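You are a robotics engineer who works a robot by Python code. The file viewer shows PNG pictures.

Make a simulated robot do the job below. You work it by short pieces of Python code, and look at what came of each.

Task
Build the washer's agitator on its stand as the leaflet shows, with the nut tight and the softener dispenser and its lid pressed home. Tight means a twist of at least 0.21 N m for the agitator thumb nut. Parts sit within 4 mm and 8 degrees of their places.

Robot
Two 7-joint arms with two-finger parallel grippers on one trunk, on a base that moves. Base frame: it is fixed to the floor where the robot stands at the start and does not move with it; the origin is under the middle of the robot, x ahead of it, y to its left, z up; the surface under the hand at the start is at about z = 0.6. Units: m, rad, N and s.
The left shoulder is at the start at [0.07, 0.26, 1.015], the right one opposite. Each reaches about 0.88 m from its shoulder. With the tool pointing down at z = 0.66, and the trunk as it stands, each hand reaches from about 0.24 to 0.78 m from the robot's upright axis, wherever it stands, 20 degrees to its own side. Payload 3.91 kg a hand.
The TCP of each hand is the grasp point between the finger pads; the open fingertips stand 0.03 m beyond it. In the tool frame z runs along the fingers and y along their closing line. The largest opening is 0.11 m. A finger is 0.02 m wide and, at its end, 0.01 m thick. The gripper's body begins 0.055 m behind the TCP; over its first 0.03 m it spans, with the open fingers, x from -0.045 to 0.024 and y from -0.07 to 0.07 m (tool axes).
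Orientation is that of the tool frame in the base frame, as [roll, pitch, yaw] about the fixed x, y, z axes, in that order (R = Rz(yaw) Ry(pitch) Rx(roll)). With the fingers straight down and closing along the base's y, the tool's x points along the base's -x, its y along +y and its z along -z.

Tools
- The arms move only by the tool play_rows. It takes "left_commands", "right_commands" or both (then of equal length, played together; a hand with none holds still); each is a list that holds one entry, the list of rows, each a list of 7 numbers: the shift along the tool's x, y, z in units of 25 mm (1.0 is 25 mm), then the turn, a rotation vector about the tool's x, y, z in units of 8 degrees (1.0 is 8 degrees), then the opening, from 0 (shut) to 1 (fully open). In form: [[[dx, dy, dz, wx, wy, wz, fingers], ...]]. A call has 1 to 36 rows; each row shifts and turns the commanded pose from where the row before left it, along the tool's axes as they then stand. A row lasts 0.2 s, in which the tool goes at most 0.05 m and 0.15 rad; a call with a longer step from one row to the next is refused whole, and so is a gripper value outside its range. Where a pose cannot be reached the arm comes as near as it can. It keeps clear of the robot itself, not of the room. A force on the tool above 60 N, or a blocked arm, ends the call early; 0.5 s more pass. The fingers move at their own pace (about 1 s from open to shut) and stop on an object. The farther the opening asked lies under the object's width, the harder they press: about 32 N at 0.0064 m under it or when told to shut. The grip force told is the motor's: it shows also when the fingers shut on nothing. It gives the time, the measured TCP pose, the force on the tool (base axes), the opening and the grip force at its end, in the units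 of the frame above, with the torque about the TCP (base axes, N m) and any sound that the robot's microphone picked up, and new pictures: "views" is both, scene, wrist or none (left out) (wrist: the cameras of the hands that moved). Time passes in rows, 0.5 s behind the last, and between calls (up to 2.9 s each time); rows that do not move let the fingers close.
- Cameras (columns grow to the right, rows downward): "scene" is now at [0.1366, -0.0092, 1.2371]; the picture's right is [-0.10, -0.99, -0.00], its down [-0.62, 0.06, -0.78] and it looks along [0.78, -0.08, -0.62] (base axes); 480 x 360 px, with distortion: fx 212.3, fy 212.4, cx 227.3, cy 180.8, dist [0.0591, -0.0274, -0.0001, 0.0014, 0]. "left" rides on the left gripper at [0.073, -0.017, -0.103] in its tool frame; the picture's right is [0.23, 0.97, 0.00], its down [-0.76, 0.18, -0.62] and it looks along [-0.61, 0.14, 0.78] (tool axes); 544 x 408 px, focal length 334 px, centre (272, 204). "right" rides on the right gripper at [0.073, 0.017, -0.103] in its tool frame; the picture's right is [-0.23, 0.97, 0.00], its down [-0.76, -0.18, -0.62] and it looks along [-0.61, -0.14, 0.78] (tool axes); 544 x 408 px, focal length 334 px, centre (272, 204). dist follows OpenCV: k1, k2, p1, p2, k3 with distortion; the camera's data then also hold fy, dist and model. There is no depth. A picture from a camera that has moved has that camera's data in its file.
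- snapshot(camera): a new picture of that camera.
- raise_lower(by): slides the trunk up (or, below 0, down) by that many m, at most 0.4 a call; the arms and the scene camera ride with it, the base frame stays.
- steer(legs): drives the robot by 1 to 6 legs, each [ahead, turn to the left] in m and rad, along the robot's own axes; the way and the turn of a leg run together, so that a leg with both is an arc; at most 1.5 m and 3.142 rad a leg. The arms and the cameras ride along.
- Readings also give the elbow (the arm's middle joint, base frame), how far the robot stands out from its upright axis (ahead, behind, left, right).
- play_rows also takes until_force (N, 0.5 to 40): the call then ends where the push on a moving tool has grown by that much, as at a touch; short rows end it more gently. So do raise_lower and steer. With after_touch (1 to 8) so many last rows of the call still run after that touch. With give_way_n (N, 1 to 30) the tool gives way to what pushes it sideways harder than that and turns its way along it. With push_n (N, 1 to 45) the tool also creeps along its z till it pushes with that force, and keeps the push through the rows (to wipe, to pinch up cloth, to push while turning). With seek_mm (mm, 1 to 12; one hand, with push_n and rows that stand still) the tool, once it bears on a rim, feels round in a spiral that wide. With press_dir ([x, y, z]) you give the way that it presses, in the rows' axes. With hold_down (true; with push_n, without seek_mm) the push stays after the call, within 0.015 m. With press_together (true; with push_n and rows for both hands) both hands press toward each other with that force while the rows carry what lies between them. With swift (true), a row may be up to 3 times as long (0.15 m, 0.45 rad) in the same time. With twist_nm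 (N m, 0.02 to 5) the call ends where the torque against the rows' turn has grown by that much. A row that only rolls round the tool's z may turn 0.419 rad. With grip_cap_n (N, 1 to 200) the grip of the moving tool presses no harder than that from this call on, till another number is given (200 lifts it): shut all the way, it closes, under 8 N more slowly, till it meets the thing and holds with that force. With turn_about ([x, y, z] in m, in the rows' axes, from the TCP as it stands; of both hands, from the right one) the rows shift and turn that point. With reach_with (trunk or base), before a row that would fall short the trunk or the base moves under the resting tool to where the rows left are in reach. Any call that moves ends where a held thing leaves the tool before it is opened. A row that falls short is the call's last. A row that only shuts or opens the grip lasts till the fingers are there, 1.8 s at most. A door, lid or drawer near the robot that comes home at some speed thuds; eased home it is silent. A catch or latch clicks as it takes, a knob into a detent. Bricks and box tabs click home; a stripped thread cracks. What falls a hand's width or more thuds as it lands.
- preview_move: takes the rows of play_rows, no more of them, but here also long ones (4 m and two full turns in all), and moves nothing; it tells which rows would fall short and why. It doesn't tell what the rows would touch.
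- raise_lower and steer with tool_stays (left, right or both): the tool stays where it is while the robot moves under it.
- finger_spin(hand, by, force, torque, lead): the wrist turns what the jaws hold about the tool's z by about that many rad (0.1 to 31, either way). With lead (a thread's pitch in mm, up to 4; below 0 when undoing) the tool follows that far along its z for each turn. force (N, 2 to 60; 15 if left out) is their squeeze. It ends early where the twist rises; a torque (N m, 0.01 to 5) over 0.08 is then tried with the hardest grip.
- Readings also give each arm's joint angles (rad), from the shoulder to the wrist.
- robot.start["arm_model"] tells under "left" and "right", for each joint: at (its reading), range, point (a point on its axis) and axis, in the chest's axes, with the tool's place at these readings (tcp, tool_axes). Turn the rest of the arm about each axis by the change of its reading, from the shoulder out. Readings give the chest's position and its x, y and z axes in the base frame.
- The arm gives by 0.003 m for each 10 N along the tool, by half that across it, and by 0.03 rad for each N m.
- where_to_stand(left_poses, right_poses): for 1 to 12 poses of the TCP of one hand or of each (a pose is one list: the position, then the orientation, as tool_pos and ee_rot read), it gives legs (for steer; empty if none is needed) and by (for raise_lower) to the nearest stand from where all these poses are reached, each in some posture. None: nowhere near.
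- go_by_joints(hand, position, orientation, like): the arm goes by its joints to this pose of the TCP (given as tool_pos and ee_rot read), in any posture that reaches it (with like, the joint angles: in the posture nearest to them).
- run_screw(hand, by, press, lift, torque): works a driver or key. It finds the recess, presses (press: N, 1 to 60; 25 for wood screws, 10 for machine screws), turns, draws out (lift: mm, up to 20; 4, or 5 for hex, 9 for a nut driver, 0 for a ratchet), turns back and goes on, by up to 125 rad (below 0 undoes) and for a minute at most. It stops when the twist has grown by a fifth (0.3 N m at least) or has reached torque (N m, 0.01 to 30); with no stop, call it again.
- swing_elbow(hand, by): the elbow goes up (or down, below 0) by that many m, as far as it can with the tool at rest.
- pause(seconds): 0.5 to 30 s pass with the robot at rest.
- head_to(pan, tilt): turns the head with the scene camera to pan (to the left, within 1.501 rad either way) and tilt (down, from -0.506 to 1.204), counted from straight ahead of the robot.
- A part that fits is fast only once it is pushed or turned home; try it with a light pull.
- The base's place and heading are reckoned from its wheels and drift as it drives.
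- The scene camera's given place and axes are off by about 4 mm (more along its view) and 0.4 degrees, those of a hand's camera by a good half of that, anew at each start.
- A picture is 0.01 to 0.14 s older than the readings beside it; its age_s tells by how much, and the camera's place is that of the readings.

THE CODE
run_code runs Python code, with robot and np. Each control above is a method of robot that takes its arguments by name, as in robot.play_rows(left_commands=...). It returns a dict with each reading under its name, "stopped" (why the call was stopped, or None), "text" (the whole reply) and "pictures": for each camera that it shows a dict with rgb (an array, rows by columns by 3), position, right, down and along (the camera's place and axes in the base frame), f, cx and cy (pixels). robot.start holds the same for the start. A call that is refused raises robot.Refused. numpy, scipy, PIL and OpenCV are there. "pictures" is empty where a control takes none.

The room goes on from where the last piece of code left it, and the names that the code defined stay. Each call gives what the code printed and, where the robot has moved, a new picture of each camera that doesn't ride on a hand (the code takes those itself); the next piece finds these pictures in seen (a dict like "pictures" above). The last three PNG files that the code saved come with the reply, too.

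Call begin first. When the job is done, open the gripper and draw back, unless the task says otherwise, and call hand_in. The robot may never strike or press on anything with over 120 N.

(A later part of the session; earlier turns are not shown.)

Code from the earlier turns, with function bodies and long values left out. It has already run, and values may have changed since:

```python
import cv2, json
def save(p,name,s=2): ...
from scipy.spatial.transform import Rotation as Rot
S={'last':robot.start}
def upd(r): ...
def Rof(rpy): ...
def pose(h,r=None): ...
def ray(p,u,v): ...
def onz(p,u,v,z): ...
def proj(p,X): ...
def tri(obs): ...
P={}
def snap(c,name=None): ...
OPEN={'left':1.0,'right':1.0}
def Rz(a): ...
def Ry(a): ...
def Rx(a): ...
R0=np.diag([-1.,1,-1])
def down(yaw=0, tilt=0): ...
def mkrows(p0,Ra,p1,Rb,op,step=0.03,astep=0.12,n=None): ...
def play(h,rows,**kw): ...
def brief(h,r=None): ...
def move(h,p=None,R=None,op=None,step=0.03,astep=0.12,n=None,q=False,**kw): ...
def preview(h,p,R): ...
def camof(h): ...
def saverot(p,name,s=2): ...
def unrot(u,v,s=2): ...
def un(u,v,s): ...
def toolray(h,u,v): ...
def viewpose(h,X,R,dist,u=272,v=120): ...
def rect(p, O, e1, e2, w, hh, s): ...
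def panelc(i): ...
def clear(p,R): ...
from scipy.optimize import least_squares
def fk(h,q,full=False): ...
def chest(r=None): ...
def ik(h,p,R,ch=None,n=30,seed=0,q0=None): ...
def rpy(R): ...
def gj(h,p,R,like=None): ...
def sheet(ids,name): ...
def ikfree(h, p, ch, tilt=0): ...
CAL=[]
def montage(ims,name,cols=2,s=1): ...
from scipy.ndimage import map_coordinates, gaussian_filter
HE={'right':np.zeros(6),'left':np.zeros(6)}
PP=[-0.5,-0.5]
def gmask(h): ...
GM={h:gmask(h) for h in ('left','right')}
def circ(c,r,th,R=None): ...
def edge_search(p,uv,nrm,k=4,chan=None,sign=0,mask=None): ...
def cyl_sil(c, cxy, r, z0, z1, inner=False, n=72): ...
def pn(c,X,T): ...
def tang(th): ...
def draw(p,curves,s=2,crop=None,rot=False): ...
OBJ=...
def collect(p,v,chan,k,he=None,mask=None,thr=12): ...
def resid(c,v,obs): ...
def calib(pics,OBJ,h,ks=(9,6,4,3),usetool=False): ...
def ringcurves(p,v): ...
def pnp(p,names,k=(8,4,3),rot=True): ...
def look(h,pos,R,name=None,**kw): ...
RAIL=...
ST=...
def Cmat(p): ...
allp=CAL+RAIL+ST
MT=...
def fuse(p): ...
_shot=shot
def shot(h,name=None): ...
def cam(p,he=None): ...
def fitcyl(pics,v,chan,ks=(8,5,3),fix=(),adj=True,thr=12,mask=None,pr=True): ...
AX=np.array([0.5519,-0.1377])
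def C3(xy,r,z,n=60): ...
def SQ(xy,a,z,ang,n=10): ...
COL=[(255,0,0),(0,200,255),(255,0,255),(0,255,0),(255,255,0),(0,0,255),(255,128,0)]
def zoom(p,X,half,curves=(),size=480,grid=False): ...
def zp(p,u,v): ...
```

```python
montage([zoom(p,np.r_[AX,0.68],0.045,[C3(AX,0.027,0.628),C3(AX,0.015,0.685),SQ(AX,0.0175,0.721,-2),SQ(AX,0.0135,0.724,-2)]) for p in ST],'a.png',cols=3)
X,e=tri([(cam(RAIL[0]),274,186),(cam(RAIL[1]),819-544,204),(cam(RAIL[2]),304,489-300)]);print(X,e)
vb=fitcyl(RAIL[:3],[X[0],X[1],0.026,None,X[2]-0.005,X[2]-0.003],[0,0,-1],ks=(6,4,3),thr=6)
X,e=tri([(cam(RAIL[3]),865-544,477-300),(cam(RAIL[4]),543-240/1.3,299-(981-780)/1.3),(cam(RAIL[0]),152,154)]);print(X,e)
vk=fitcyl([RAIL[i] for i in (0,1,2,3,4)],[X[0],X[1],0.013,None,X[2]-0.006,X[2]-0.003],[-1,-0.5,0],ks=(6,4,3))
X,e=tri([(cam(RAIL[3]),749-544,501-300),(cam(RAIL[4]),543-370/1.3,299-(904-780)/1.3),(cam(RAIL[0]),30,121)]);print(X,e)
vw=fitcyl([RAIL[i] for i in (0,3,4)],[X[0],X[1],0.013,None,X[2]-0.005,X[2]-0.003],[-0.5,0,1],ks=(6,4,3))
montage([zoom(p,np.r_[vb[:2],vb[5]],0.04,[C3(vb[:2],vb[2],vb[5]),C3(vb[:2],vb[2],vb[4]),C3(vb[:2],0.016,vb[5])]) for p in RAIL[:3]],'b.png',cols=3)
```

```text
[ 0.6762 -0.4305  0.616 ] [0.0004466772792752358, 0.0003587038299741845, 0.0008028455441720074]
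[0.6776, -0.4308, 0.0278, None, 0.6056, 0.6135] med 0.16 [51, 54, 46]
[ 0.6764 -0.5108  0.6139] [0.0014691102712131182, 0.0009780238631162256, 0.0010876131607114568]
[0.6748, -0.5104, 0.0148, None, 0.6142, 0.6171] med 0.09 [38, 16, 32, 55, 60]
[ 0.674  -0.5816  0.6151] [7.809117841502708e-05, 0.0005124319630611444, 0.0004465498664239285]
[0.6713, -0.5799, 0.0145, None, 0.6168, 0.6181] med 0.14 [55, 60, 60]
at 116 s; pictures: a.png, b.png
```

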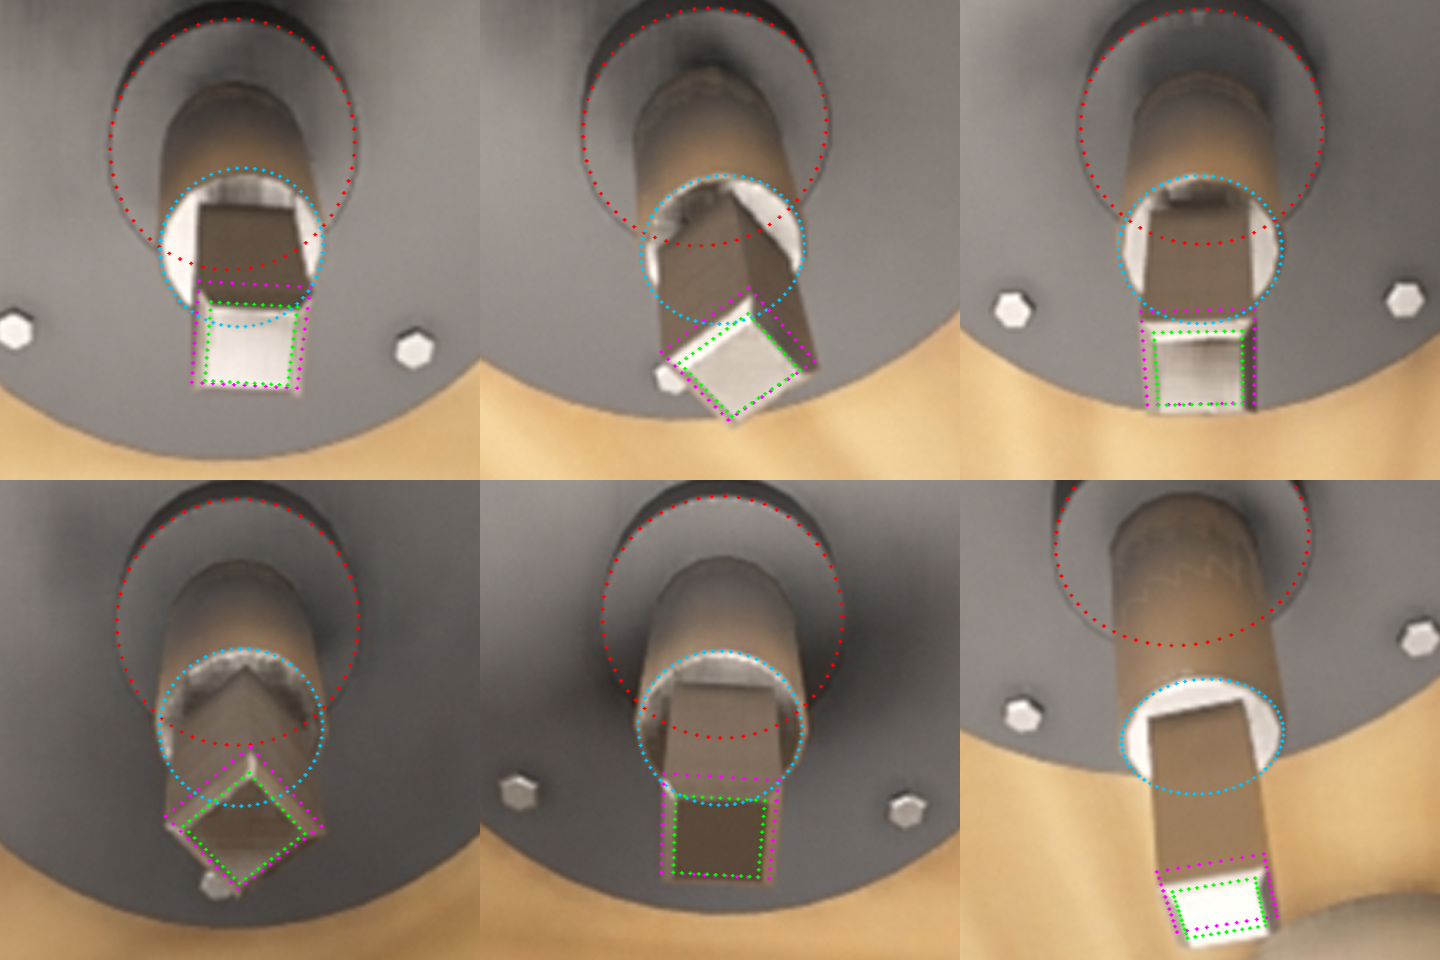

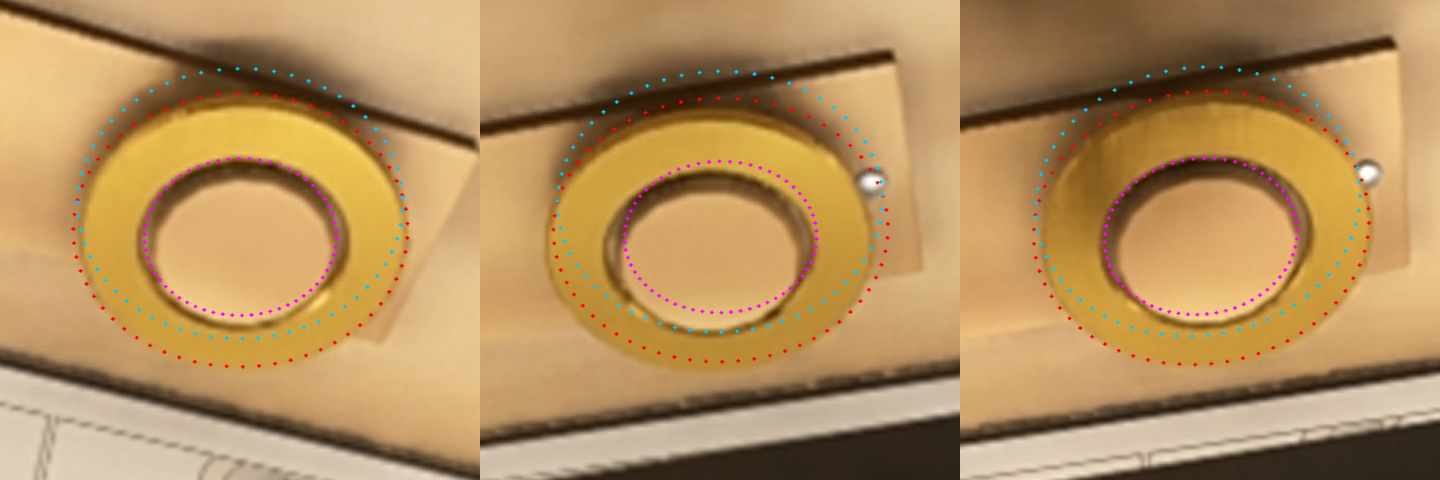

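```python
def feat(p,chan):
    img=p.get('_f')
    if img is None: img=p['_f']=gaussian_filter(p['rgb'].astype(float),(0.6,0.6,0))
    return img
def efit(pics,model,x0,free,ks=(6,4,3),thr=8,adj=False,mask='g',pr=True,prior=20,frame=None):
    """model(x,c)-> list of (X,T,N,sel,chan,sign): points, tangents, outward normals, selection; sign>0: chan rises outward"""
    x=dict(x0)
    getc=(lambda p:cam(p)) if frame is None else (lambda p:camtool(p))
    for k in ks:
        obs=[]
        for p in pics:
            c=getc(p); o=[]
            for X,T,N,sel,chan,sign in model(x,c):
                uv,nr=pn(c,X,T); d=proj(c,X+1e-4*N)-uv; nr=nr*np.sign((d*nr).sum(1))[:,None]
                m=GM[p['hand']] if isinstance(mask,str) else mask
                if callable(m): m=m(p)
                E,G,ok=edge_search(p,uv,nr,k,chan,sign,m); ok&=(G>thr)&sel&np.isfinite(nr).all(1)
                o.append((ok,E[ok],nr[ok]))
            obs.append(o)
        a0=np.array([x[n] for n in free],float)
        v0=np.r_[a0,np.concatenate([p.get('adj',np.zeros(6)) for p in pics]) if adj else []]
        sc=np.array([1.0 if n.startswith('a') else 1e-3 for n in free])
        def f(v,raw=False):
            y=dict(x); y.update(zip(free,v)); rs=[];pri=[(v[:len(free)]-a0)/sc*prior*1e-3]
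            for i,p in enumerate(pics):
                if adj:
                    a=v[len(free)+6*i:len(free)+6*i+6]; p['adj']=a; pri.append(np.r_[a[:3]/0.0015,a[3:]/0.0004]*0.3)
                c=getc(p)
                for cv,(ok,E,nr) in zip(model(y,c),obs[i]):
                    if ok.any(): rs.append(((proj(c,cv[0][ok])-E)*nr).sum(1))
            rs=np.concatenate(rs) if rs else np.zeros(0)
            return rs if raw else np.r_[rs,np.concatenate(pri)]
        s=least_squares(f,v0,loss='cauchy' if k<=4 else 'soft_l1',f_scale=0.6,x_scale=np.r_[sc,[1e-3]*(len(v0)-len(sc))]); rr=f(s.x,True)
        x.update(zip(free,[float(a) for a in s.x]))
    x['_med']=float(np.median(np.abs(rr))) if len(rr) else 9; x['_n']=int((np.abs(rr)<0.7).sum()); x['_obs']=obs
    if pr: print({n:round(x[n],4) for n in free},'med %.2f inl %d/%d'%(x['_med'],x['_n'],len(rr)))
    return x
def camtool(p):
    t,M=MT[p['hand']]; he=HE[p['hand']]; C2=M@Rot.from_rotvec(he[:3]).as_matrix()
    # camera in the 'hand frame' H: tool frame turned so that z is up when the tool points down (H = R0 @ tool)
    return {'position':R0@(t+M@he[3:]),'right':R0@C2[:,0],'down':R0@C2[:,1],'along':R0@C2[:,2],'f':p['f'],'cx':p['cx']+PP[0],'cy':p['cy']+PP[1],'rgb':p['rgb']}
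def Cc(c,xy,r,z,part='all',chan=None,sign=0,n=72,R=None,O=None):
    th=np.arange(n)*2*np.pi/n; N=np.stack([np.cos(th),np.sin(th),0*th],1); T=tang(th)
    if R is None: X=np.r_[xy,z]+r*N
    else: N=N@R.T;T=T@R.T; X=np.r_[xy,O]+R@np.array([0,0,z-O])+r*N
    d=c['position']-X; fc=(d*N).sum(1)/np.linalg.norm(d,axis=1)
    sel={'all':fc>-9,'near':fc>0.04,'far':fc<-0.04}[part]
    return X,T,N,sel,chan,sign
def Sq(c,xy,a,z,ang,part='all',chan=None,sign=0,n=10):
    t=np.linspace(-.38,.38,n)*a; X=[];T=[];N=[]
    for i in range(4):
        R=Rz(ang+90*i); X.append(np.r_[xy,z]+np.stack([a/2+0*t,t,0*t],1)@R.T); T.append(np.tile(R[:,1],(n,1))); N.append(np.tile(R[:,0],(n,1)))
    X,T,N=map(np.concatenate,(X,T,N)); d=c['position']-X; fc=(d*N).sum(1)/np.linalg.norm(d,axis=1)
    sel={'all':fc>-9,'near':fc>0.04,'far':fc<-0.04}[part]
    return X,T,N,sel,chan,sign
def show(pics,model,x,X,half,name,cols=3,size=480,frame=None):
    ims=[]
    for p in pics:
        q=p if frame is None else camtool(p)
        c=cam(q); ims.append(zoom(q,X,half,[cv[0][cv[3]] for cv in model(x,c)],size))
        if frame is not None: p['zm']=q['zm']
    montage(ims,name,cols=min(cols,len(ims)))
for p in RAIL: p.pop('adj',None)
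def mbrass(x,c):
    xy=[x['x'],x['y']]
    return [Cc(c,xy,x['ro'],x['z'],'far',[-0.5,-0.3,1],1),Cc(c,xy,x['ro'],x['z'],'near',[1,1,0],-1),Cc(c,xy,x['ri'],x['z'],'all',[1,1,-1],1)]
xb=efit(RAIL[:3],mbrass,dict(x=0.6755,y=-0.4305,z=0.618,ro=0.027,ri=0.017),['x','y','z','ro','ri'],adj=True,thr=5)
show(RAIL[:3],mbrass,xb,[xb['x'],xb['y'],xb['z']],0.04,'a.png')
```

```text
{'x': 0.6772, 'y': -0.4306, 'z': 0.6171, 'ro': 0.0266, 'ri': 0.0175} med 0.19 inl 373/422
at 116 s; pictures: a.png
```

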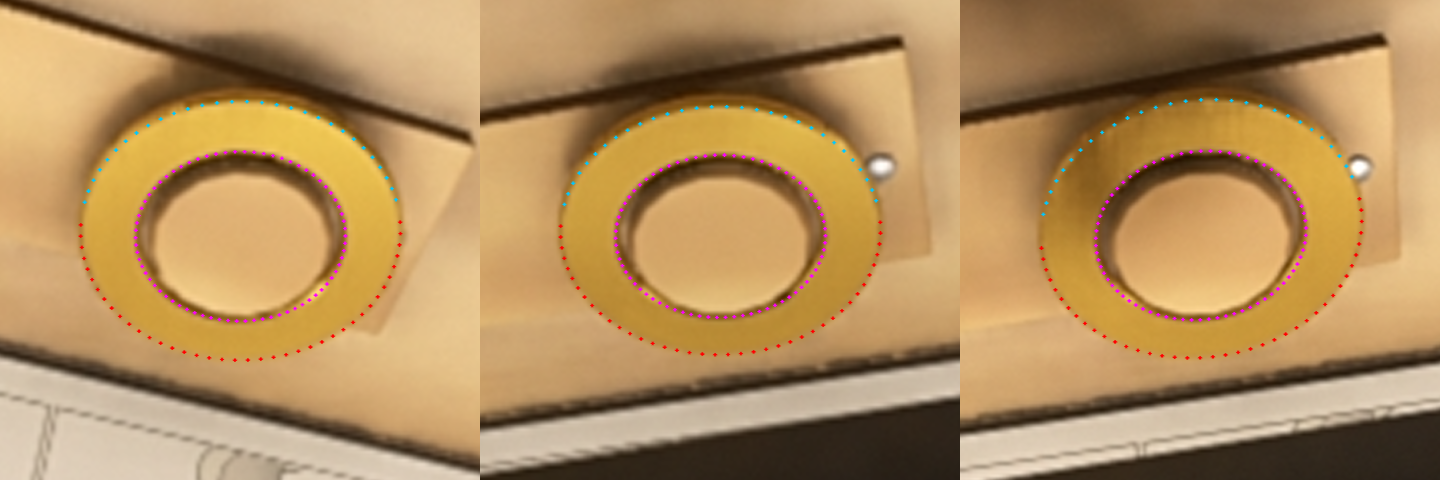

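```python
def grip(h,w,cap=None,n=2):
    op=float(np.clip(w/0.11,0,1)); kw={} if cap is None else {'grip_cap_n':cap}
    r=play(h,[[0,0,0,0,0,0,op]]*n,**kw); return r
def rel(h,d,R=None,step=0.02,n=None,q=True,tail=0,**kw):
    # relative shift d in base axes
    p0,Ra=pose(h)
    rows=mkrows(p0,Ra,p0+np.array(d,float),Ra if R is None else R@Ra,OPEN[h],step,0.12,n)
    rows+=[[0,0,0,0,0,0,OPEN[h]]]*tail
    r=play(h,rows,**kw)
    if not q or r['stopped']: brief(h)
    return r
def fingers(w):
    cs=[]
    for s in (1,-1):
        pts=[np.linspace([-.01,s*w/2,.03],[.01,s*w/2,.03],12),np.linspace([.01,s*w/2,.03],[.01,s*w/2,0],12),np.linspace([-.01,s*w/2,.03],[-.01,s*w/2,0],12),np.linspace([.01,s*w/2,.03],[.01,s*(w/2+.01),.03],6)]
        cs.append(np.concatenate(pts)@R0.T)
    return cs
move('right',[0.56,-0.25,0.80],down(40),q=True)
move('right',[0.60,-0.43,0.72],down(0),q=True)
ims=[]
for w in (0.07,0.03,0.0):
    grip('right',w); p=shot('right','fing%d'%(w*1000)); print(p['w']); ims.append(zoom(camtool(p),[0,0,-0.02],0.05,fingers(p['w']),700))
montage(ims,'a.png',cols=2)
grip('right',0.03)
move('right',[0.60,-0.43,0.642],down(0))
r=rel('right',[0,0,-0.02],n=20,until_force=3,q=False)
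p=shot('right'); print(p['tp'])
rel('right',[0,0,0.03],q=False)
```

```text
0.0701
0.0301
0.0
right p [ 0.6022 -0.4306  0.6408] z [-0.002  -0.0046 -1.    ] yaw 0.5 F [-0.6, -0.2, -0.2] T [0.03, 0.04, 0.0] w 0.0298 0.1 | stop: None | right joints allow a turn about the tool's z of: [0.698, -5.411]
right p [ 0.5999 -0.4306  0.6306] z [ 0.     -0.0046 -1.    ] yaw 0.5 F [0.3, -0.5, 0.4] T [-0.01, 0.01, 0.05] w 0.0298 0.0 | stop: stopped in row 15 (right hand): the force on the tool changed by as much as was asked; the commanded pose now lies on the row's line, as far along as the tool got | right joints allow a turn about the tool's z of: [0.698, -5.411] ; stopped in row 15 (right hand): the force on the tool changed by as much as was asked; the commanded pose now lies on the row's line, as far along as the tool got
[ 0.5997 -0.4295  0.6302]
right p [ 0.6035 -0.428   0.6596] z [ 0.     -0.0046 -1.    ] yaw 0.5 F [-0.5, -0.5, 0.4] T [-0.03, -0.03, -0.02] w 0.0298 0.0 | stop: None | right joints allow a turn about the tool's z of: [0.698, -5.411]
at 129 s; pictures: scene, a.png
```

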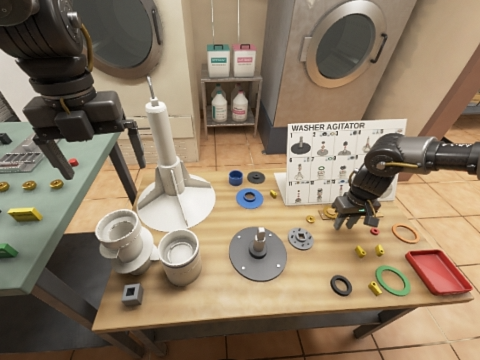

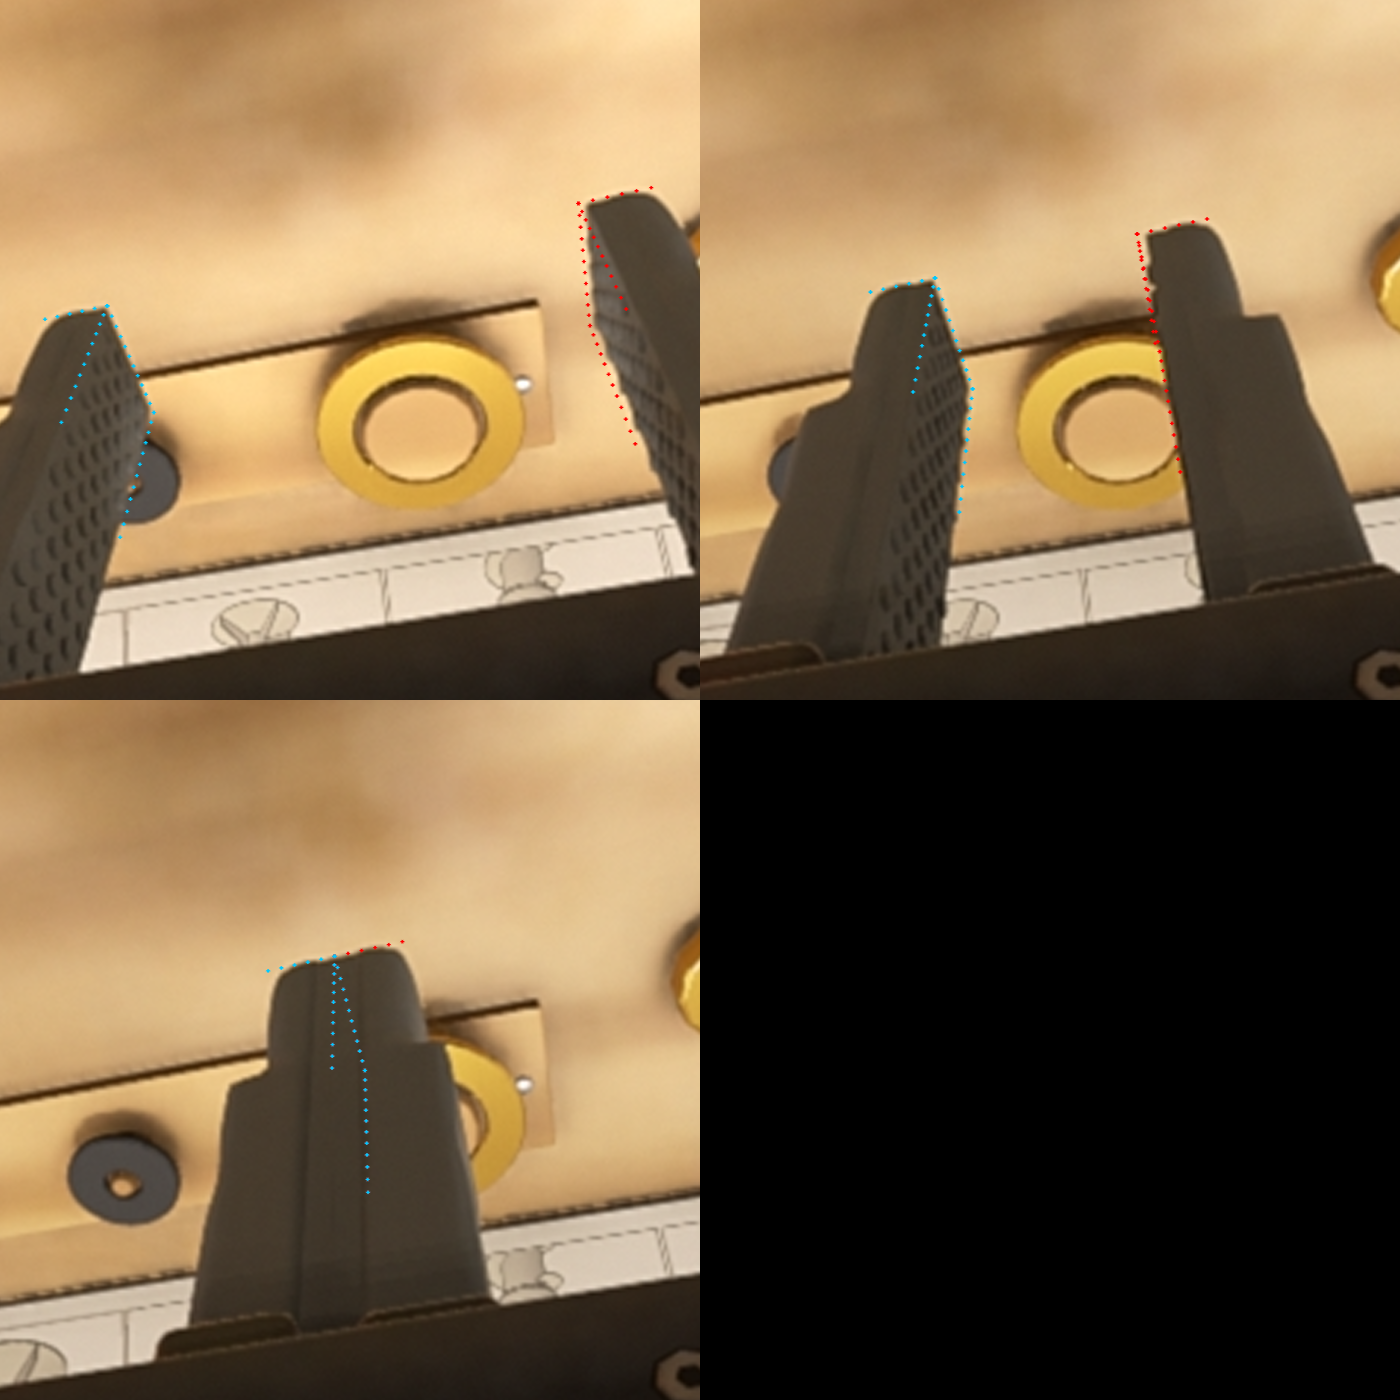

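```python
def rd(h):
    p=shot(h); c,C=chest(); return np.round(p['tp']*1e3,1),np.round((c+C@fk(h,p['q'])[0])*1e3,1),np.round(p['tR'][:,2],4),c[2]
print(rd('right'))
for t in (0.5,1,2): upd(robot.pause(seconds=t)); print(rd('right'))
for dz,n in [(0.03,2),(-0.03,2),(0.03,15),(-0.03,15),(-0.005,3),(-0.005,3),(0.005,3),(0.005,3)]:
    rel('right',[0,0,dz],n=n); a=rd('right'); upd(robot.pause(seconds=1.5)); print(dz,n,a,rd('right')[0])
```

```text
(array([ 602.4, -427.7,  659.7]), array([ 602.7, -428. ,  659.9]), array([ 0.0003, -0.0044, -1.    ]), np.float64(1.0125))
(array([ 602.2, -428. ,  659.7]), array([ 602.6, -428. ,  660. ]), array([ 0.0001, -0.0046, -1.    ]), np.float64(1.0126))
(array([ 602.2, -427.9,  659.7]), array([ 602.6, -428. ,  660.1]), array([ 0.0001, -0.0046, -1.    ]), np.float64(1.0126))
(array([ 602.2, -427.9,  659.7]), array([ 602.6, -428. ,  660.1]), array([ 0.0001, -0.0046, -1.    ]), np.float64(1.0126))
0.03 2 (array([ 600.2, -430.3,  690.3]), array([ 601.5, -429.9,  691.2]), array([ 0.0022, -0.0056, -1.    ]), np.float64(1.0125)) [ 600.4 -430.3  689.9]
-0.03 2 (array([ 601.3, -428.7,  660. ]), array([ 600.9, -428.6,  659.7]), array([ 0.0006, -0.0061, -1.    ]), np.float64(1.0073)) [ 601.3 -428.9  659.6]
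0.03 15 (array([ 602.8, -429.9,  689.4]), array([ 602.2, -430.3,  689.9]), array([ 0.0008, -0.0065, -1.    ]), np.float64(1.0074)) [ 602.5 -430.1  689.4]
-0.03 15 (array([ 600.8, -430.8,  661.1]), array([ 600.5, -431.1,  660.8]), array([-0.    , -0.0056, -1.    ]), np.float64(1.0074)) [ 600.7 -430.9  661.1]
-0.005 3 (array([ 601.4, -429.6,  653.9]), array([ 601.1, -430.3,  654.4]), array([ 0.0006, -0.0058, -1.    ]), np.float64(1.0073)) [ 601.5 -429.6  654.1]
-0.005 3 (array([ 602.2, -430.2,  650.4]), array([ 601. , -430.6,  649.9]), array([ 0.0006, -0.0051, -1.    ]), np.float64(1.0074)) [ 602.3 -430.2  650.1]
0.005 3 (array([ 601.1, -429.5,  654.2]), array([ 600.2, -430.5,  654.4]), array([ 0.0011, -0.0057, -1.    ]), np.float64(1.0074)) [ 601.2 -429.4  654.2]
0.005 3 (array([ 601.4, -429.5,  661.1]), array([ 601.9, -430.1,  660.4]), array([ 0.0024, -0.0059, -1.    ]), np.float64(1.0027)) [ 601.1 -429.6  660.1]
at 157 s; pictures: scene
```

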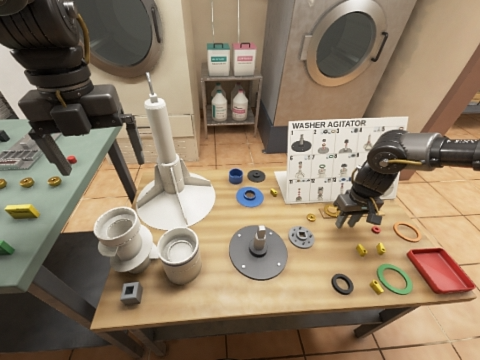

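```python
CMD={}
def meas(h):
    p,R=pose(h); c,C=chest(); a,B=fk(h,S['last'][h+'_joint angles']); a=c+C@a; B=C@B
    if np.linalg.norm(a-p)>0.004: return p,R
    return (p+a)/2,Rot.from_matrix([R,B]).mean().as_matrix()
def resetcmd(h=None):
    for k in ([h] if h else ['left','right']): CMD[k]=meas(k)
resetcmd()
def play(h,rows,**kw):
    r=robot.play_rows(**{h+'_commands':[rows]},**kw); upd(r)
    OPEN[h]=rows[-1][6]
    pm,Rm=meas(h)
    if r['stopped'] or any(k in kw for k in ('push_n','give_way_n','seek_mm','reach_with','turn_about')):
        CMD[h]=(pm,Rm)
    else:
        p,R=CMD[h]; p=p.copy(); moved=False
        for w in rows:
            p=p+R@np.array(w[:3])*0.025; R=R@Rot.from_rotvec(np.array(w[3:6])*np.radians(8)).as_matrix()
            moved|=any(abs(a)>0 for a in w[:6])
        if np.linalg.norm(pm-p)>0.006: print('  (off its aim by',np.round(pm-p,4),')')
        if moved and np.linalg.norm(r[h+'_ft_force'])<S.get('fload',2.5):
            p=p+0.2*(pm-p); R=R@Rot.from_rotvec(0.2*Rot.from_matrix(R.T@Rm).as_rotvec()).as_matrix()
        CMD[h]=(p,R)
    return r
def move(h,p=None,R=None,op=None,step=0.03,astep=0.13,n=None,q=False,**kw):
    p0,Ra=CMD[h]
    p=p0 if p is None else np.array(p,float); R=Ra if R is None else R
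    op=OPEN[h] if op is None else op
    rows=mkrows(p0,Ra,p,R,op,step,astep,n)
    for i in range(0,len(rows),36):
        r=play(h,rows[i:i+36],**kw)
        if r['stopped']: break
    if not q or r['stopped']: brief(h)
    return r
def go(h,p=None,R=None,**kw):
    kw.setdefault('q',True); r=move(h,p,R,**kw); assert not r['stopped'],r['stopped']; return r
def rel(h,d,step=0.02,n=None,q=True,tail=0,R=None,**kw):
    p0,Ra=CMD[h]
    rows=mkrows(p0,Ra,p0+np.array(d,float),Ra if R is None else R@Ra,OPEN[h],step,0.12,n)+[[0,0,0,0,0,0,OPEN[h]]]*tail
    r=play(h,rows,**kw)
    if not q or r['stopped']: brief(h)
    return r
def look(h,pos,R,name=None,**kw):
    go(h,pos,R,**kw); upd(robot.pause(seconds=0.5)); return shot(h,name)
def brief(h,r=None):
    r=r or S['last']; p,R=meas(h)
    extra=[l for l in r['text'].split('\n') if not any(l.startswith(k) for k in ['time_s','left_','right_','trunk','robot x','stands','chest','head','right joints allow','left joints allow']) and l!=r['stopped']]
    print(h,'p',p,'z',np.round(R[:,2],3),'yaw %.1f'%np.degrees(np.arctan2(-R[0,1],R[1,1])),'F',r.get(h+'_mean force',r[h+'_ft_force']),'T',r[h+'_torque'],'w',r[h+'_grip_width'],r[h+'_finger_force'],'| stop:',(r['stopped'] or '')[:200],'|',' ; '.join(extra))
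def fuse(p):
    if 'fused' in p: return p
    t,M=MT[p['hand']]; R1=Cmat(p)@M.T; p1=p['position']-R1@t
    pm,Rm=meas(p['hand'])
    R=Rot.from_matrix([R1,Rm]).mean(weights=[1,2]).as_matrix(); pp=(p1+2*pm)/3
    p['raw']=(p1,R1,p['tp'],p['tR'])
    p['tp'],p['tR']=pp,R; C=R@M
    p['position']=pp+R@t; p['right'],p['down'],p['along']=C.T; p['fused']=1
    return p
def gj(h,p,R,like=None):
    kw={} if like is None else {'like':[float(x) for x in like]}
    r=upd(robot.go_by_joints(hand=h,position=[float(x) for x in p],orientation=rpy(R),**kw)); resetcmd(h); brief(h); print(r[h+'_joint angles'],r[h+'_elbow']); return r
def lift(by,**kw):
    r=upd(robot.raise_lower(by=float(by),**kw)); resetcmd(); assert not r['stopped'],r['stopped']; return r
def preview(h,p,R,pr=True):
    p0,Ra=CMD[h]
    rows=mkrows(p0,Ra,np.array(p,float),R,OPEN[h],0.05,0.15)
    r=robot.preview_move(**{h+'_commands':[rows]})
    if pr: print(r['text'])
    return 'every row is in reach' in r['text']
def fmask(p):
    # mask off the fingers (at the present opening) and the gripper body
    h=p['hand']; c=camtool(p); m=np.ones((408,544),np.uint8); w=p['w']
    q=np.array([(0,298),(544,206),(544,408),(0,408)])
    if h=='left': q[:,0]=543-q[:,0]
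    cv2.fillPoly(m,[q.astype(np.int32)],0)
    for s in (1,-1):
        for (y1,z0,z1,xx) in [(0.0115,0.005,0.031,0.011),(0.017,-0.02,0.009,0.012),(0.022,-0.055,-0.01,0.013)]:
            pts=np.array([[x,s*(w/2+y),z] for x in(-xx,xx) for y in (-0.001,y1) for z in (z0,z1)])@R0.T
            cv2.fillConvexPoly(m,cv2.convexHull(proj(c,pts).round().astype(np.int32)),0)
    m[:3]=0;m[:,:3]=0;m[:,-3:]=0
    return m
grip('right',0.068)
go('right',[0.62,-0.43,0.68],down(0))
p=look('right',[0.6772,-0.4306,0.66],down(0))
x=efit([p],mbrass,xb,['x','y'],mask=fmask,thr=5); print(p['tp'])
show([p],mbrass,x,[x['x'],x['y'],x['z']],0.06,'a.png',size=700)
```

```text
{'x': 0.6753, 'y': -0.4301} med 0.50 inl 78/126
[ 0.679  -0.4286  0.6612]
at 161 s; pictures: scene, a.png
```

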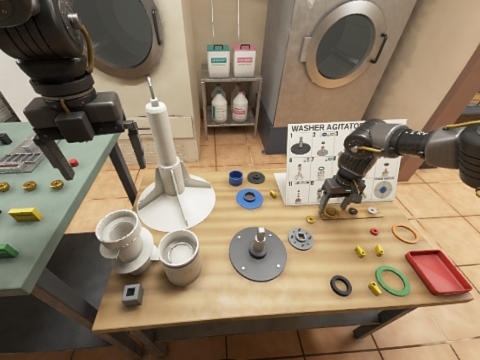

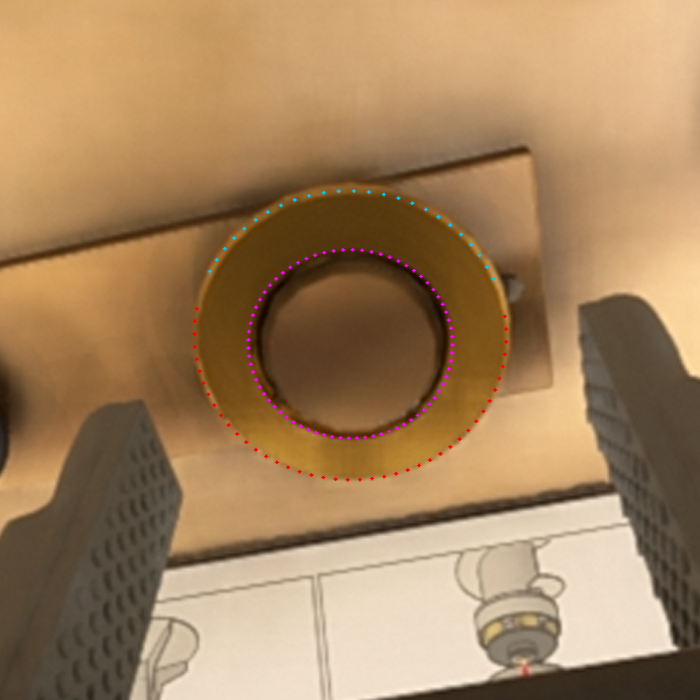

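```python
go('right',[0.676,-0.4303,0.650],down(0))
r=move('right',[0.676,-0.4303,0.642],down(0),n=4,until_force=4)
p=shot('right'); x=efit([p],mbrass,dict(xb,z=0.618,x=0.676,ro=0.0263,ri=0.017),['x','y'],mask=fmask,thr=5); print(p['tp'])
d=np.array([x['x'],x['y']])-p['tp'][:2]; print(d)
if np.abs(d).max()>0.0007: rel('right',np.r_[np.clip(d,-.003,.003),0])
grip('right',0.0,cap=20,n=3); brief('right')
rel('right',[0,0,0.012],n=4,q=False)
rel('right',[-0.02,0,0.05],q=False)
p=shot('right','h_brass')
xh=efit([p],mbrass,dict(x=0,y=0,z=-0.024,ro=0.0263,ri=0.017),['x','y','z'],mask=fmask,thr=5,frame='H')
show([p],mbrass,xh,[0,0,-0.024],0.05,'a.png',size=700,frame='H')
```

```text
right p [ 0.6757 -0.4297  0.6428] z [-0.     0.003 -1.   ] yaw -0.1 F [-0.8, 1.2, -0.3] T [0.01, -0.02, 0.0] w 0.0681 0.0 | stop:  | 
{'x': 0.6753, 'y': -0.4292} med 0.66 inl 66/130
[ 0.6763 -0.4294  0.6425]
[-0.001   0.0002]
right p [ 0.6734 -0.4299  0.6412] z [-0.     0.003 -1.   ] yaw -0.1 F [-0.06, -0.07, -0.04] T [0.01, 0.0, 0.03] w 0.0533 17.9 | stop:  | 
right p [ 0.6736 -0.4309  0.6527] z [-0.     0.003 -1.   ] yaw -0.2 F [0.0, -0.1, 0.1] T [0.01, 0.0, 0.02] w 0.0533 18.1 | stop:  | 
right p [ 0.6533 -0.4303  0.7029] z [-0.     0.003 -1.   ] yaw -0.1 F [-0.3, -0.7, -0.4] T [0.0, 0.02, 0.01] w 0.0533 17.2 | stop:  | 
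{'x': 0.002, 'y': 0.0002, 'z': -0.0244} med 0.41 inl 47/64
at 167 s; pictures: scene, a.png
```

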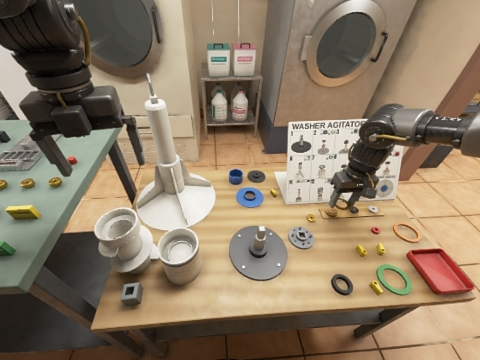

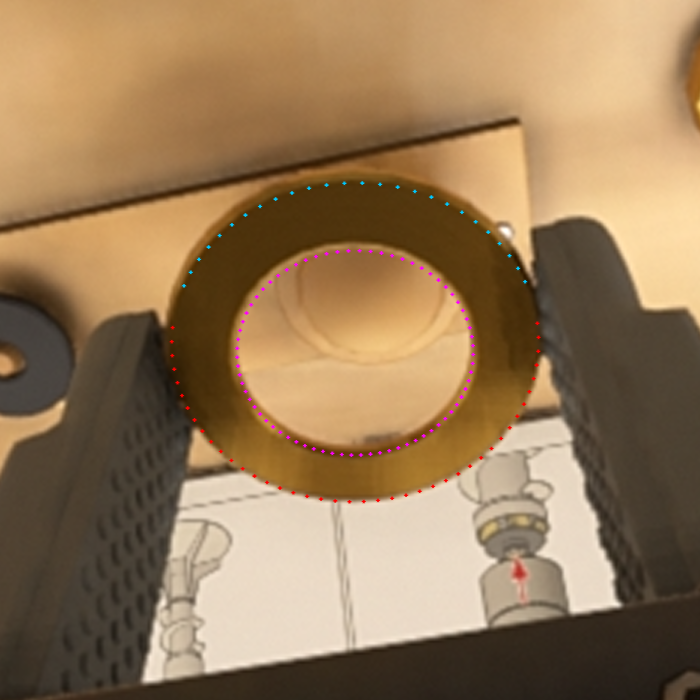

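```python
def mring(x,c):
    xy=[x['x'],x['y']]; z1=x['z']; z0=x['z']-x['t']
    out=[Cc(c,xy,x['ro'],z1,'far'),Cc(c,xy,x['ro'],z0,'near')]
    if x.get('ri'): out+=[Cc(c,xy,x['ri'],z1,'near'),Cc(c,xy,x['ri'],z0,'far')]
    return out
xh=efit([P['h_brass']],mring,dict(x=0.0015,y=0,z=-0.0244,ro=0.027,ri=0.0175,t=0.003),['x','y','z'],mask=fmask,thr=8,frame='H',ks=(4,3))
def W(p,Hp): return p['tp']+p['tR']@R0@np.array(Hp,float)
def tcpfor(X,R,Hp): return np.array(X,float)-R@R0@np.array(Hp,float)
def mstand(x,c):
    xy=[x['x'],x['y']]
    return [Cc(c,xy,0.0891,0.6112,'far',[1,0.3,-0.5],1),Cc(c,xy,0.0891,0.6007,'near',[1,0.3,-0.5],1)]
Hb=[xh['x'],xh['y'],xh['z']-0.003]
R=down(30)
go('right',[0.6,-0.40,0.79],down(10))
p=look('right',tcpfor(np.r_[AX,0.755],R,Hb),R)
p=look('right',tcpfor(np.r_[AX,0.730],R,Hb),R)
xs=efit([p],mstand,dict(x=AX[0],y=AX[1]),['x','y'],mask=fmask)
xh2=efit([p],mring,xh,['x','y','z'],mask=fmask,thr=8,frame='H',ks=(3,))
print(W(p,Hb))
montage([zoom(p,np.r_[AX,0.70],0.06,[C3([xs['x'],xs['y']],0.027,0.628),SQ([xs['x'],xs['y']],0.0135,0.7245,-2),C3(W(p,Hb)[:2],0.0175,W(p,Hb)[2]+0.003)],700)],'a.png',cols=1)
```

```text
{'x': 0.0016, 'y': 0.0, 'z': -0.0249} med 0.29 inl 88/115
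{'x': 0.5525, 'y': -0.1375} med 0.23 inl 34/35
{'x': 0.0019, 'y': -0.0001, 'z': -0.025} med 0.34 inl 82/110
[ 0.5518 -0.1361  0.7291]
at 173 s; pictures: scene, a.png
```

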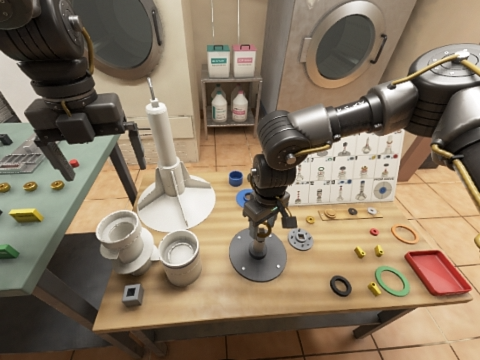

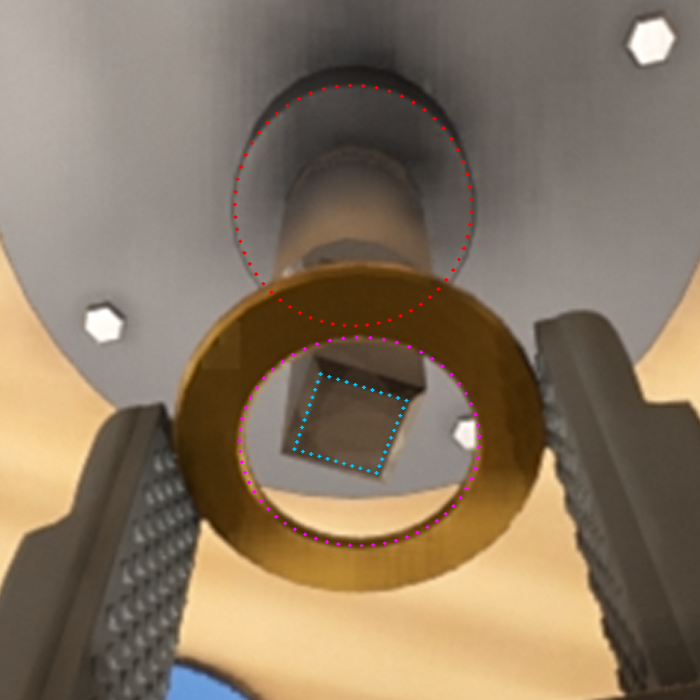

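```python
AX=np.array([0.5521,-0.1377])
r=move('right',tcpfor(np.r_[AX,0.692],R,Hb),R,step=0.005,until_force=3)
p=shot('right'); print(W(p,Hb))
if not r['stopped']:
    r=move('right',tcpfor(np.r_[AX,0.6455],R,Hb),R,step=0.005,until_force=3)
    p=shot('right'); print(W(p,Hb))
save(p,'a.png')
```

```text
right p [ 0.5528 -0.1387  0.7197] z [ 0.001 -0.004 -1.   ] yaw 29.9 F [0.0, 0.4, -1.5] T [-0.04, -0.01, 0.02] w 0.0533 17.9 | stop:  | 
[ 0.5542 -0.1383  0.6922]
right p [ 0.5512 -0.1377  0.6803] z [ 0.001 -0.003 -1.   ] yaw 29.9 F [-0.3, 0.2, -0.1] T [-0.01, -0.01, 0.01] w 0.0533 17.7 | stop: stopped in row 10 (right hand): the force on the tool changed by as much as was asked; the commanded pose now lies on the row's line, as far along as the tool got | 
[ 0.5523 -0.137   0.6523]
at 177 s; pictures: scene, a.png
```

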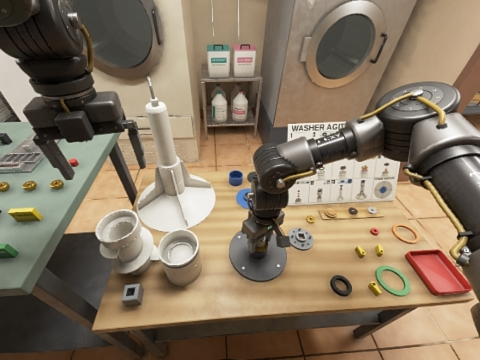

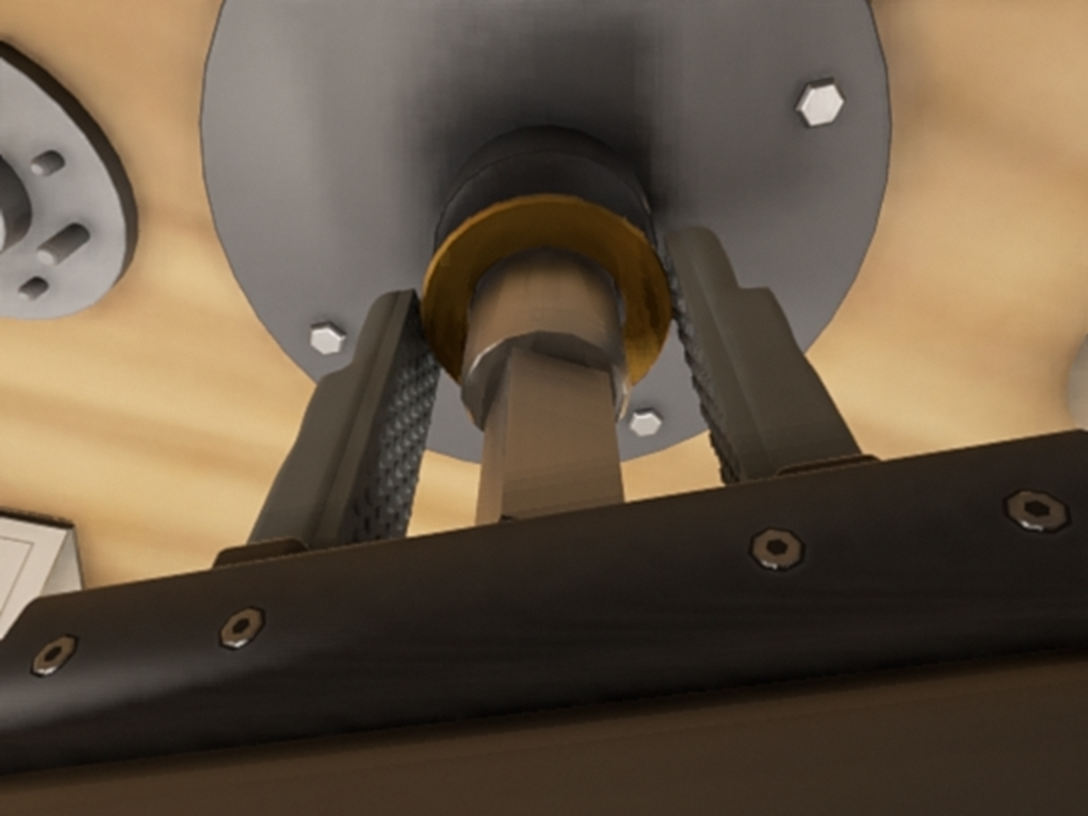

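```python
rel('right',[0,0,0.001])
grip('right',0.07,n=3); brief('right')
go('right',np.r_[AX,0.78],R)
p=look('right',np.r_[AX+[0,-0.03],0.78],down(70))
montage([zoom(p,np.r_[AX,0.66],0.06,[C3(AX,0.027,0.631)],700)],'a.png',cols=1)
```

```text
right p [ 0.5511 -0.1378  0.6814] z [ 0.001 -0.004 -1.   ] yaw 29.9 F [0.42, -0.1, -0.15] T [0.0, -0.02, 0.0] w 0.0703 0.1 | stop:  |
at 182 s; pictures: scene, a.png
```

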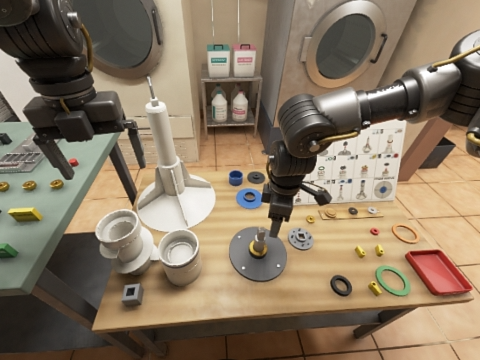

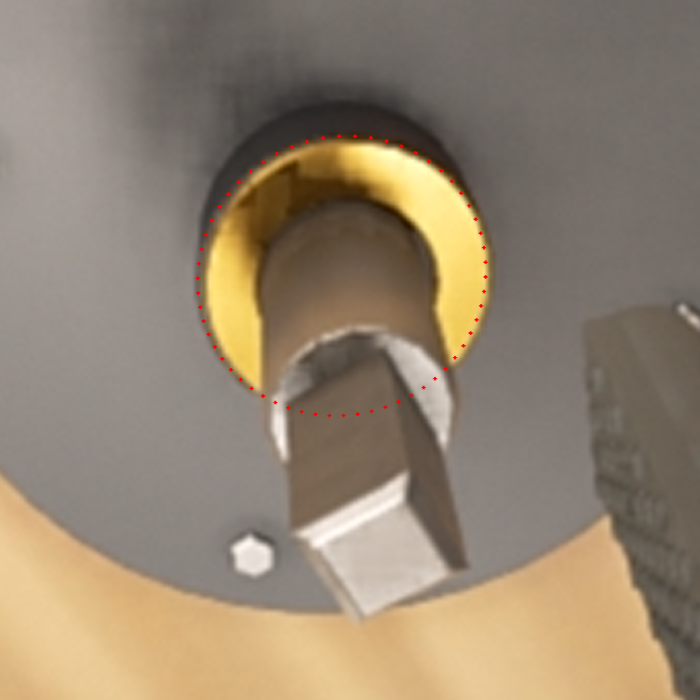

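```python
R=down(20)
go('right',[0.46,-0.33,0.76],R)
p=look('right',[0.4335,-0.3464,0.665],R)
xk=efit([p],mring,dict(x=0.4335,y=-0.3464,z=0.6118,t=0.0115,ro=0.0257,ri=0.0166),['x','y'],mask=fmask); print(p['tp'],p['q'])
show([p],mring,xk,[xk['x'],xk['y'],xk['z']],0.07,'a.png',size=700)
```

```text
{'x': 0.4334, 'y': -0.3461} med 0.28 inl 130/133
[ 0.435  -0.346   0.6653] [1.71, 0.955, -2.185, 2.33, -1.138, -0.274, 2.508]
at 186 s; pictures: scene, a.png
```

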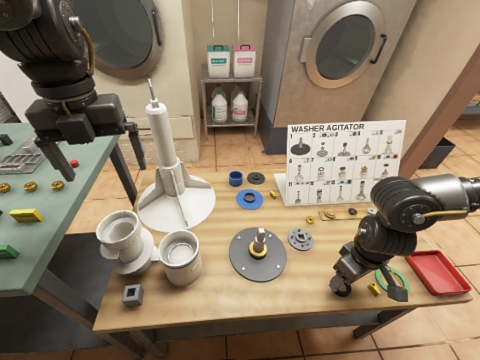

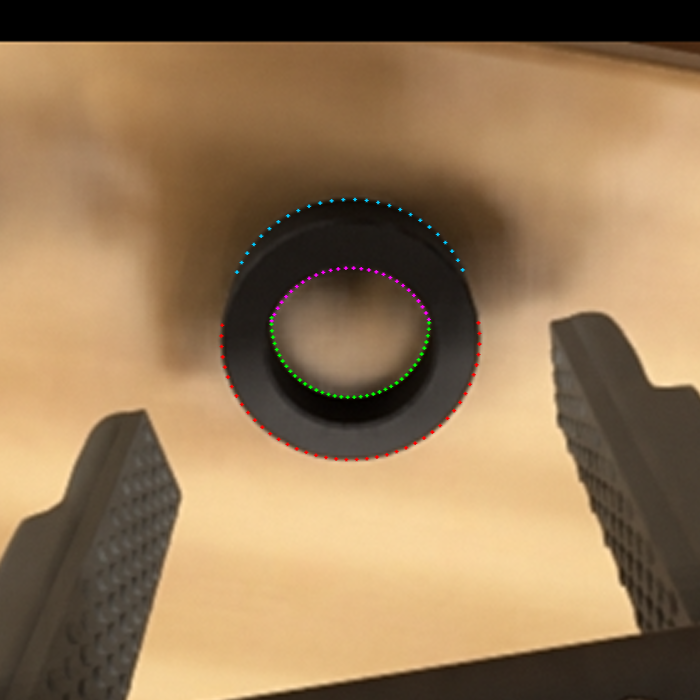

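```python
r=move('right',[xk['x'],xk['y'],0.634],R,step=0.006,until_force=4)
grip('right',0.0,cap=15,n=3); brief('right')
rel('right',[0,0,0.01],n=3)
go('right',[0.46,-0.33,0.78],R)
p=shot('right','h_seal')
xh=efit([p],mring,dict(xk,x=0,y=0,z=-0.0225),['x','y','z'],mask=fmask,frame='H')
Hb=[xh['x'],xh['y'],xh['z']-xh['t']]
R=down(30)
go('right',tcpfor(np.r_[AX,0.745],R,Hb),R)
p=look('right',tcpfor(np.r_[AX,0.700],R,Hb),R,step=0.005,until_force=3)
xs=efit([p],mstand,dict(x=AX[0],y=AX[1]),['x','y'],mask=fmask)
print(W(p,Hb))
montage([zoom(camtool(P['h_seal']),[0,0,-0.024],0.05,[c[0][c[3]] for c in mring(xh,camtool(p))],600),zoom(p,np.r_[AX,0.70],0.05,[C3([xs['x'],xs['y']],0.027,0.631),SQ([xs['x'],xs['y']],0.0135,0.7245,-2),C3(W(p,Hb)[:2],0.0166,W(p,Hb)[2]+0.0115)],600)],'a.png',cols=2)
```

```text
right p [ 0.4332 -0.3469  0.6349] z [-0.001  0.003 -1.   ] yaw 20.3 F [-1.2, 0.3, 0.8] T [-0.01, 0.02, -0.03] w 0.0703 0.0 | stop:  | 
right p [ 0.4338 -0.3471  0.6346] z [-0.001  0.003 -1.   ] yaw 20.3 F [-0.15, 0.02, 0.09] T [0.02, 0.0, -0.01] w 0.0512 15.7 | stop:  | 
{'x': -0.0007, 'y': 0.0004, 'z': -0.0214} med 0.20 inl 112/116
{'x': 0.5515, 'y': -0.1376} med 0.15 inl 25/27
[ 0.552  -0.1376  0.6989]
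at 197 s; pictures: scene, a.png
```

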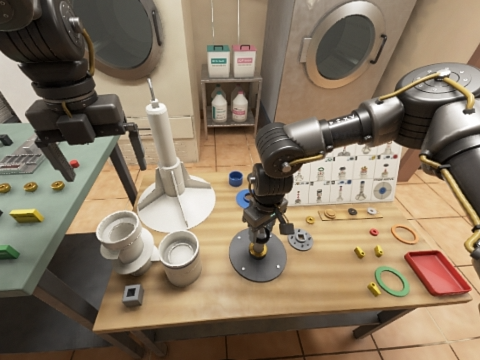

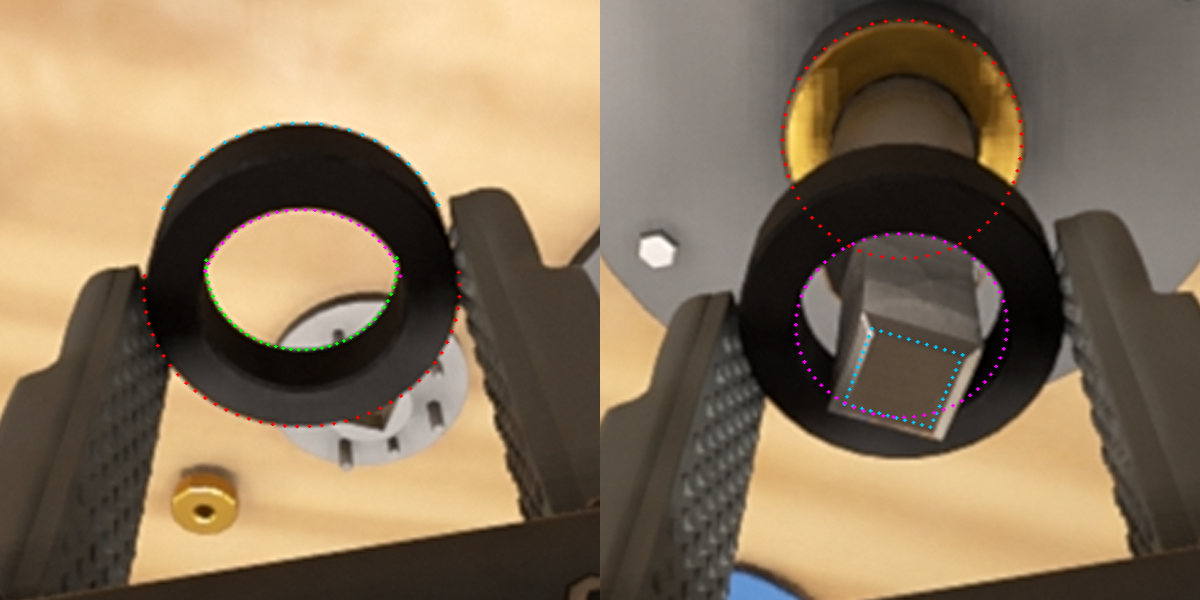

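```python
t=tcpfor(np.r_[AX,0.65],R,Hb); t[2]=0.6825
r=move('right',t,R,step=0.004,until_force=4)
if not r['stopped']:
    grip('right',0.07,n=3); brief('right')
    go('right',np.r_[AX,0.78],R)
    p=look('right',np.r_[AX+[0,-0.06],0.76],down(80,15))
else: p=shot('right')
montage([zoom(p,np.r_[AX,0.66],0.06,[C3(AX,0.0257,0.6425),C3(AX,0.0257,0.631)],700)],'a.png',cols=1)
```

```text
right p [ 0.5531 -0.1379  0.6826] z [-0.     0.002 -1.   ] yaw 29.7 F [-0.3, 1.9, 2.1] T [0.11, 0.04, 0.01] w 0.0512 15.7 | stop:  | 
right p [ 0.5521 -0.1389  0.6813] z [-0.002  0.002 -1.   ] yaw 29.8 F [-0.21, 0.81, 0.13] T [0.0, 0.03, 0.02] w 0.0701 0.1 | stop:  |
at 205 s; pictures: scene, a.png
```

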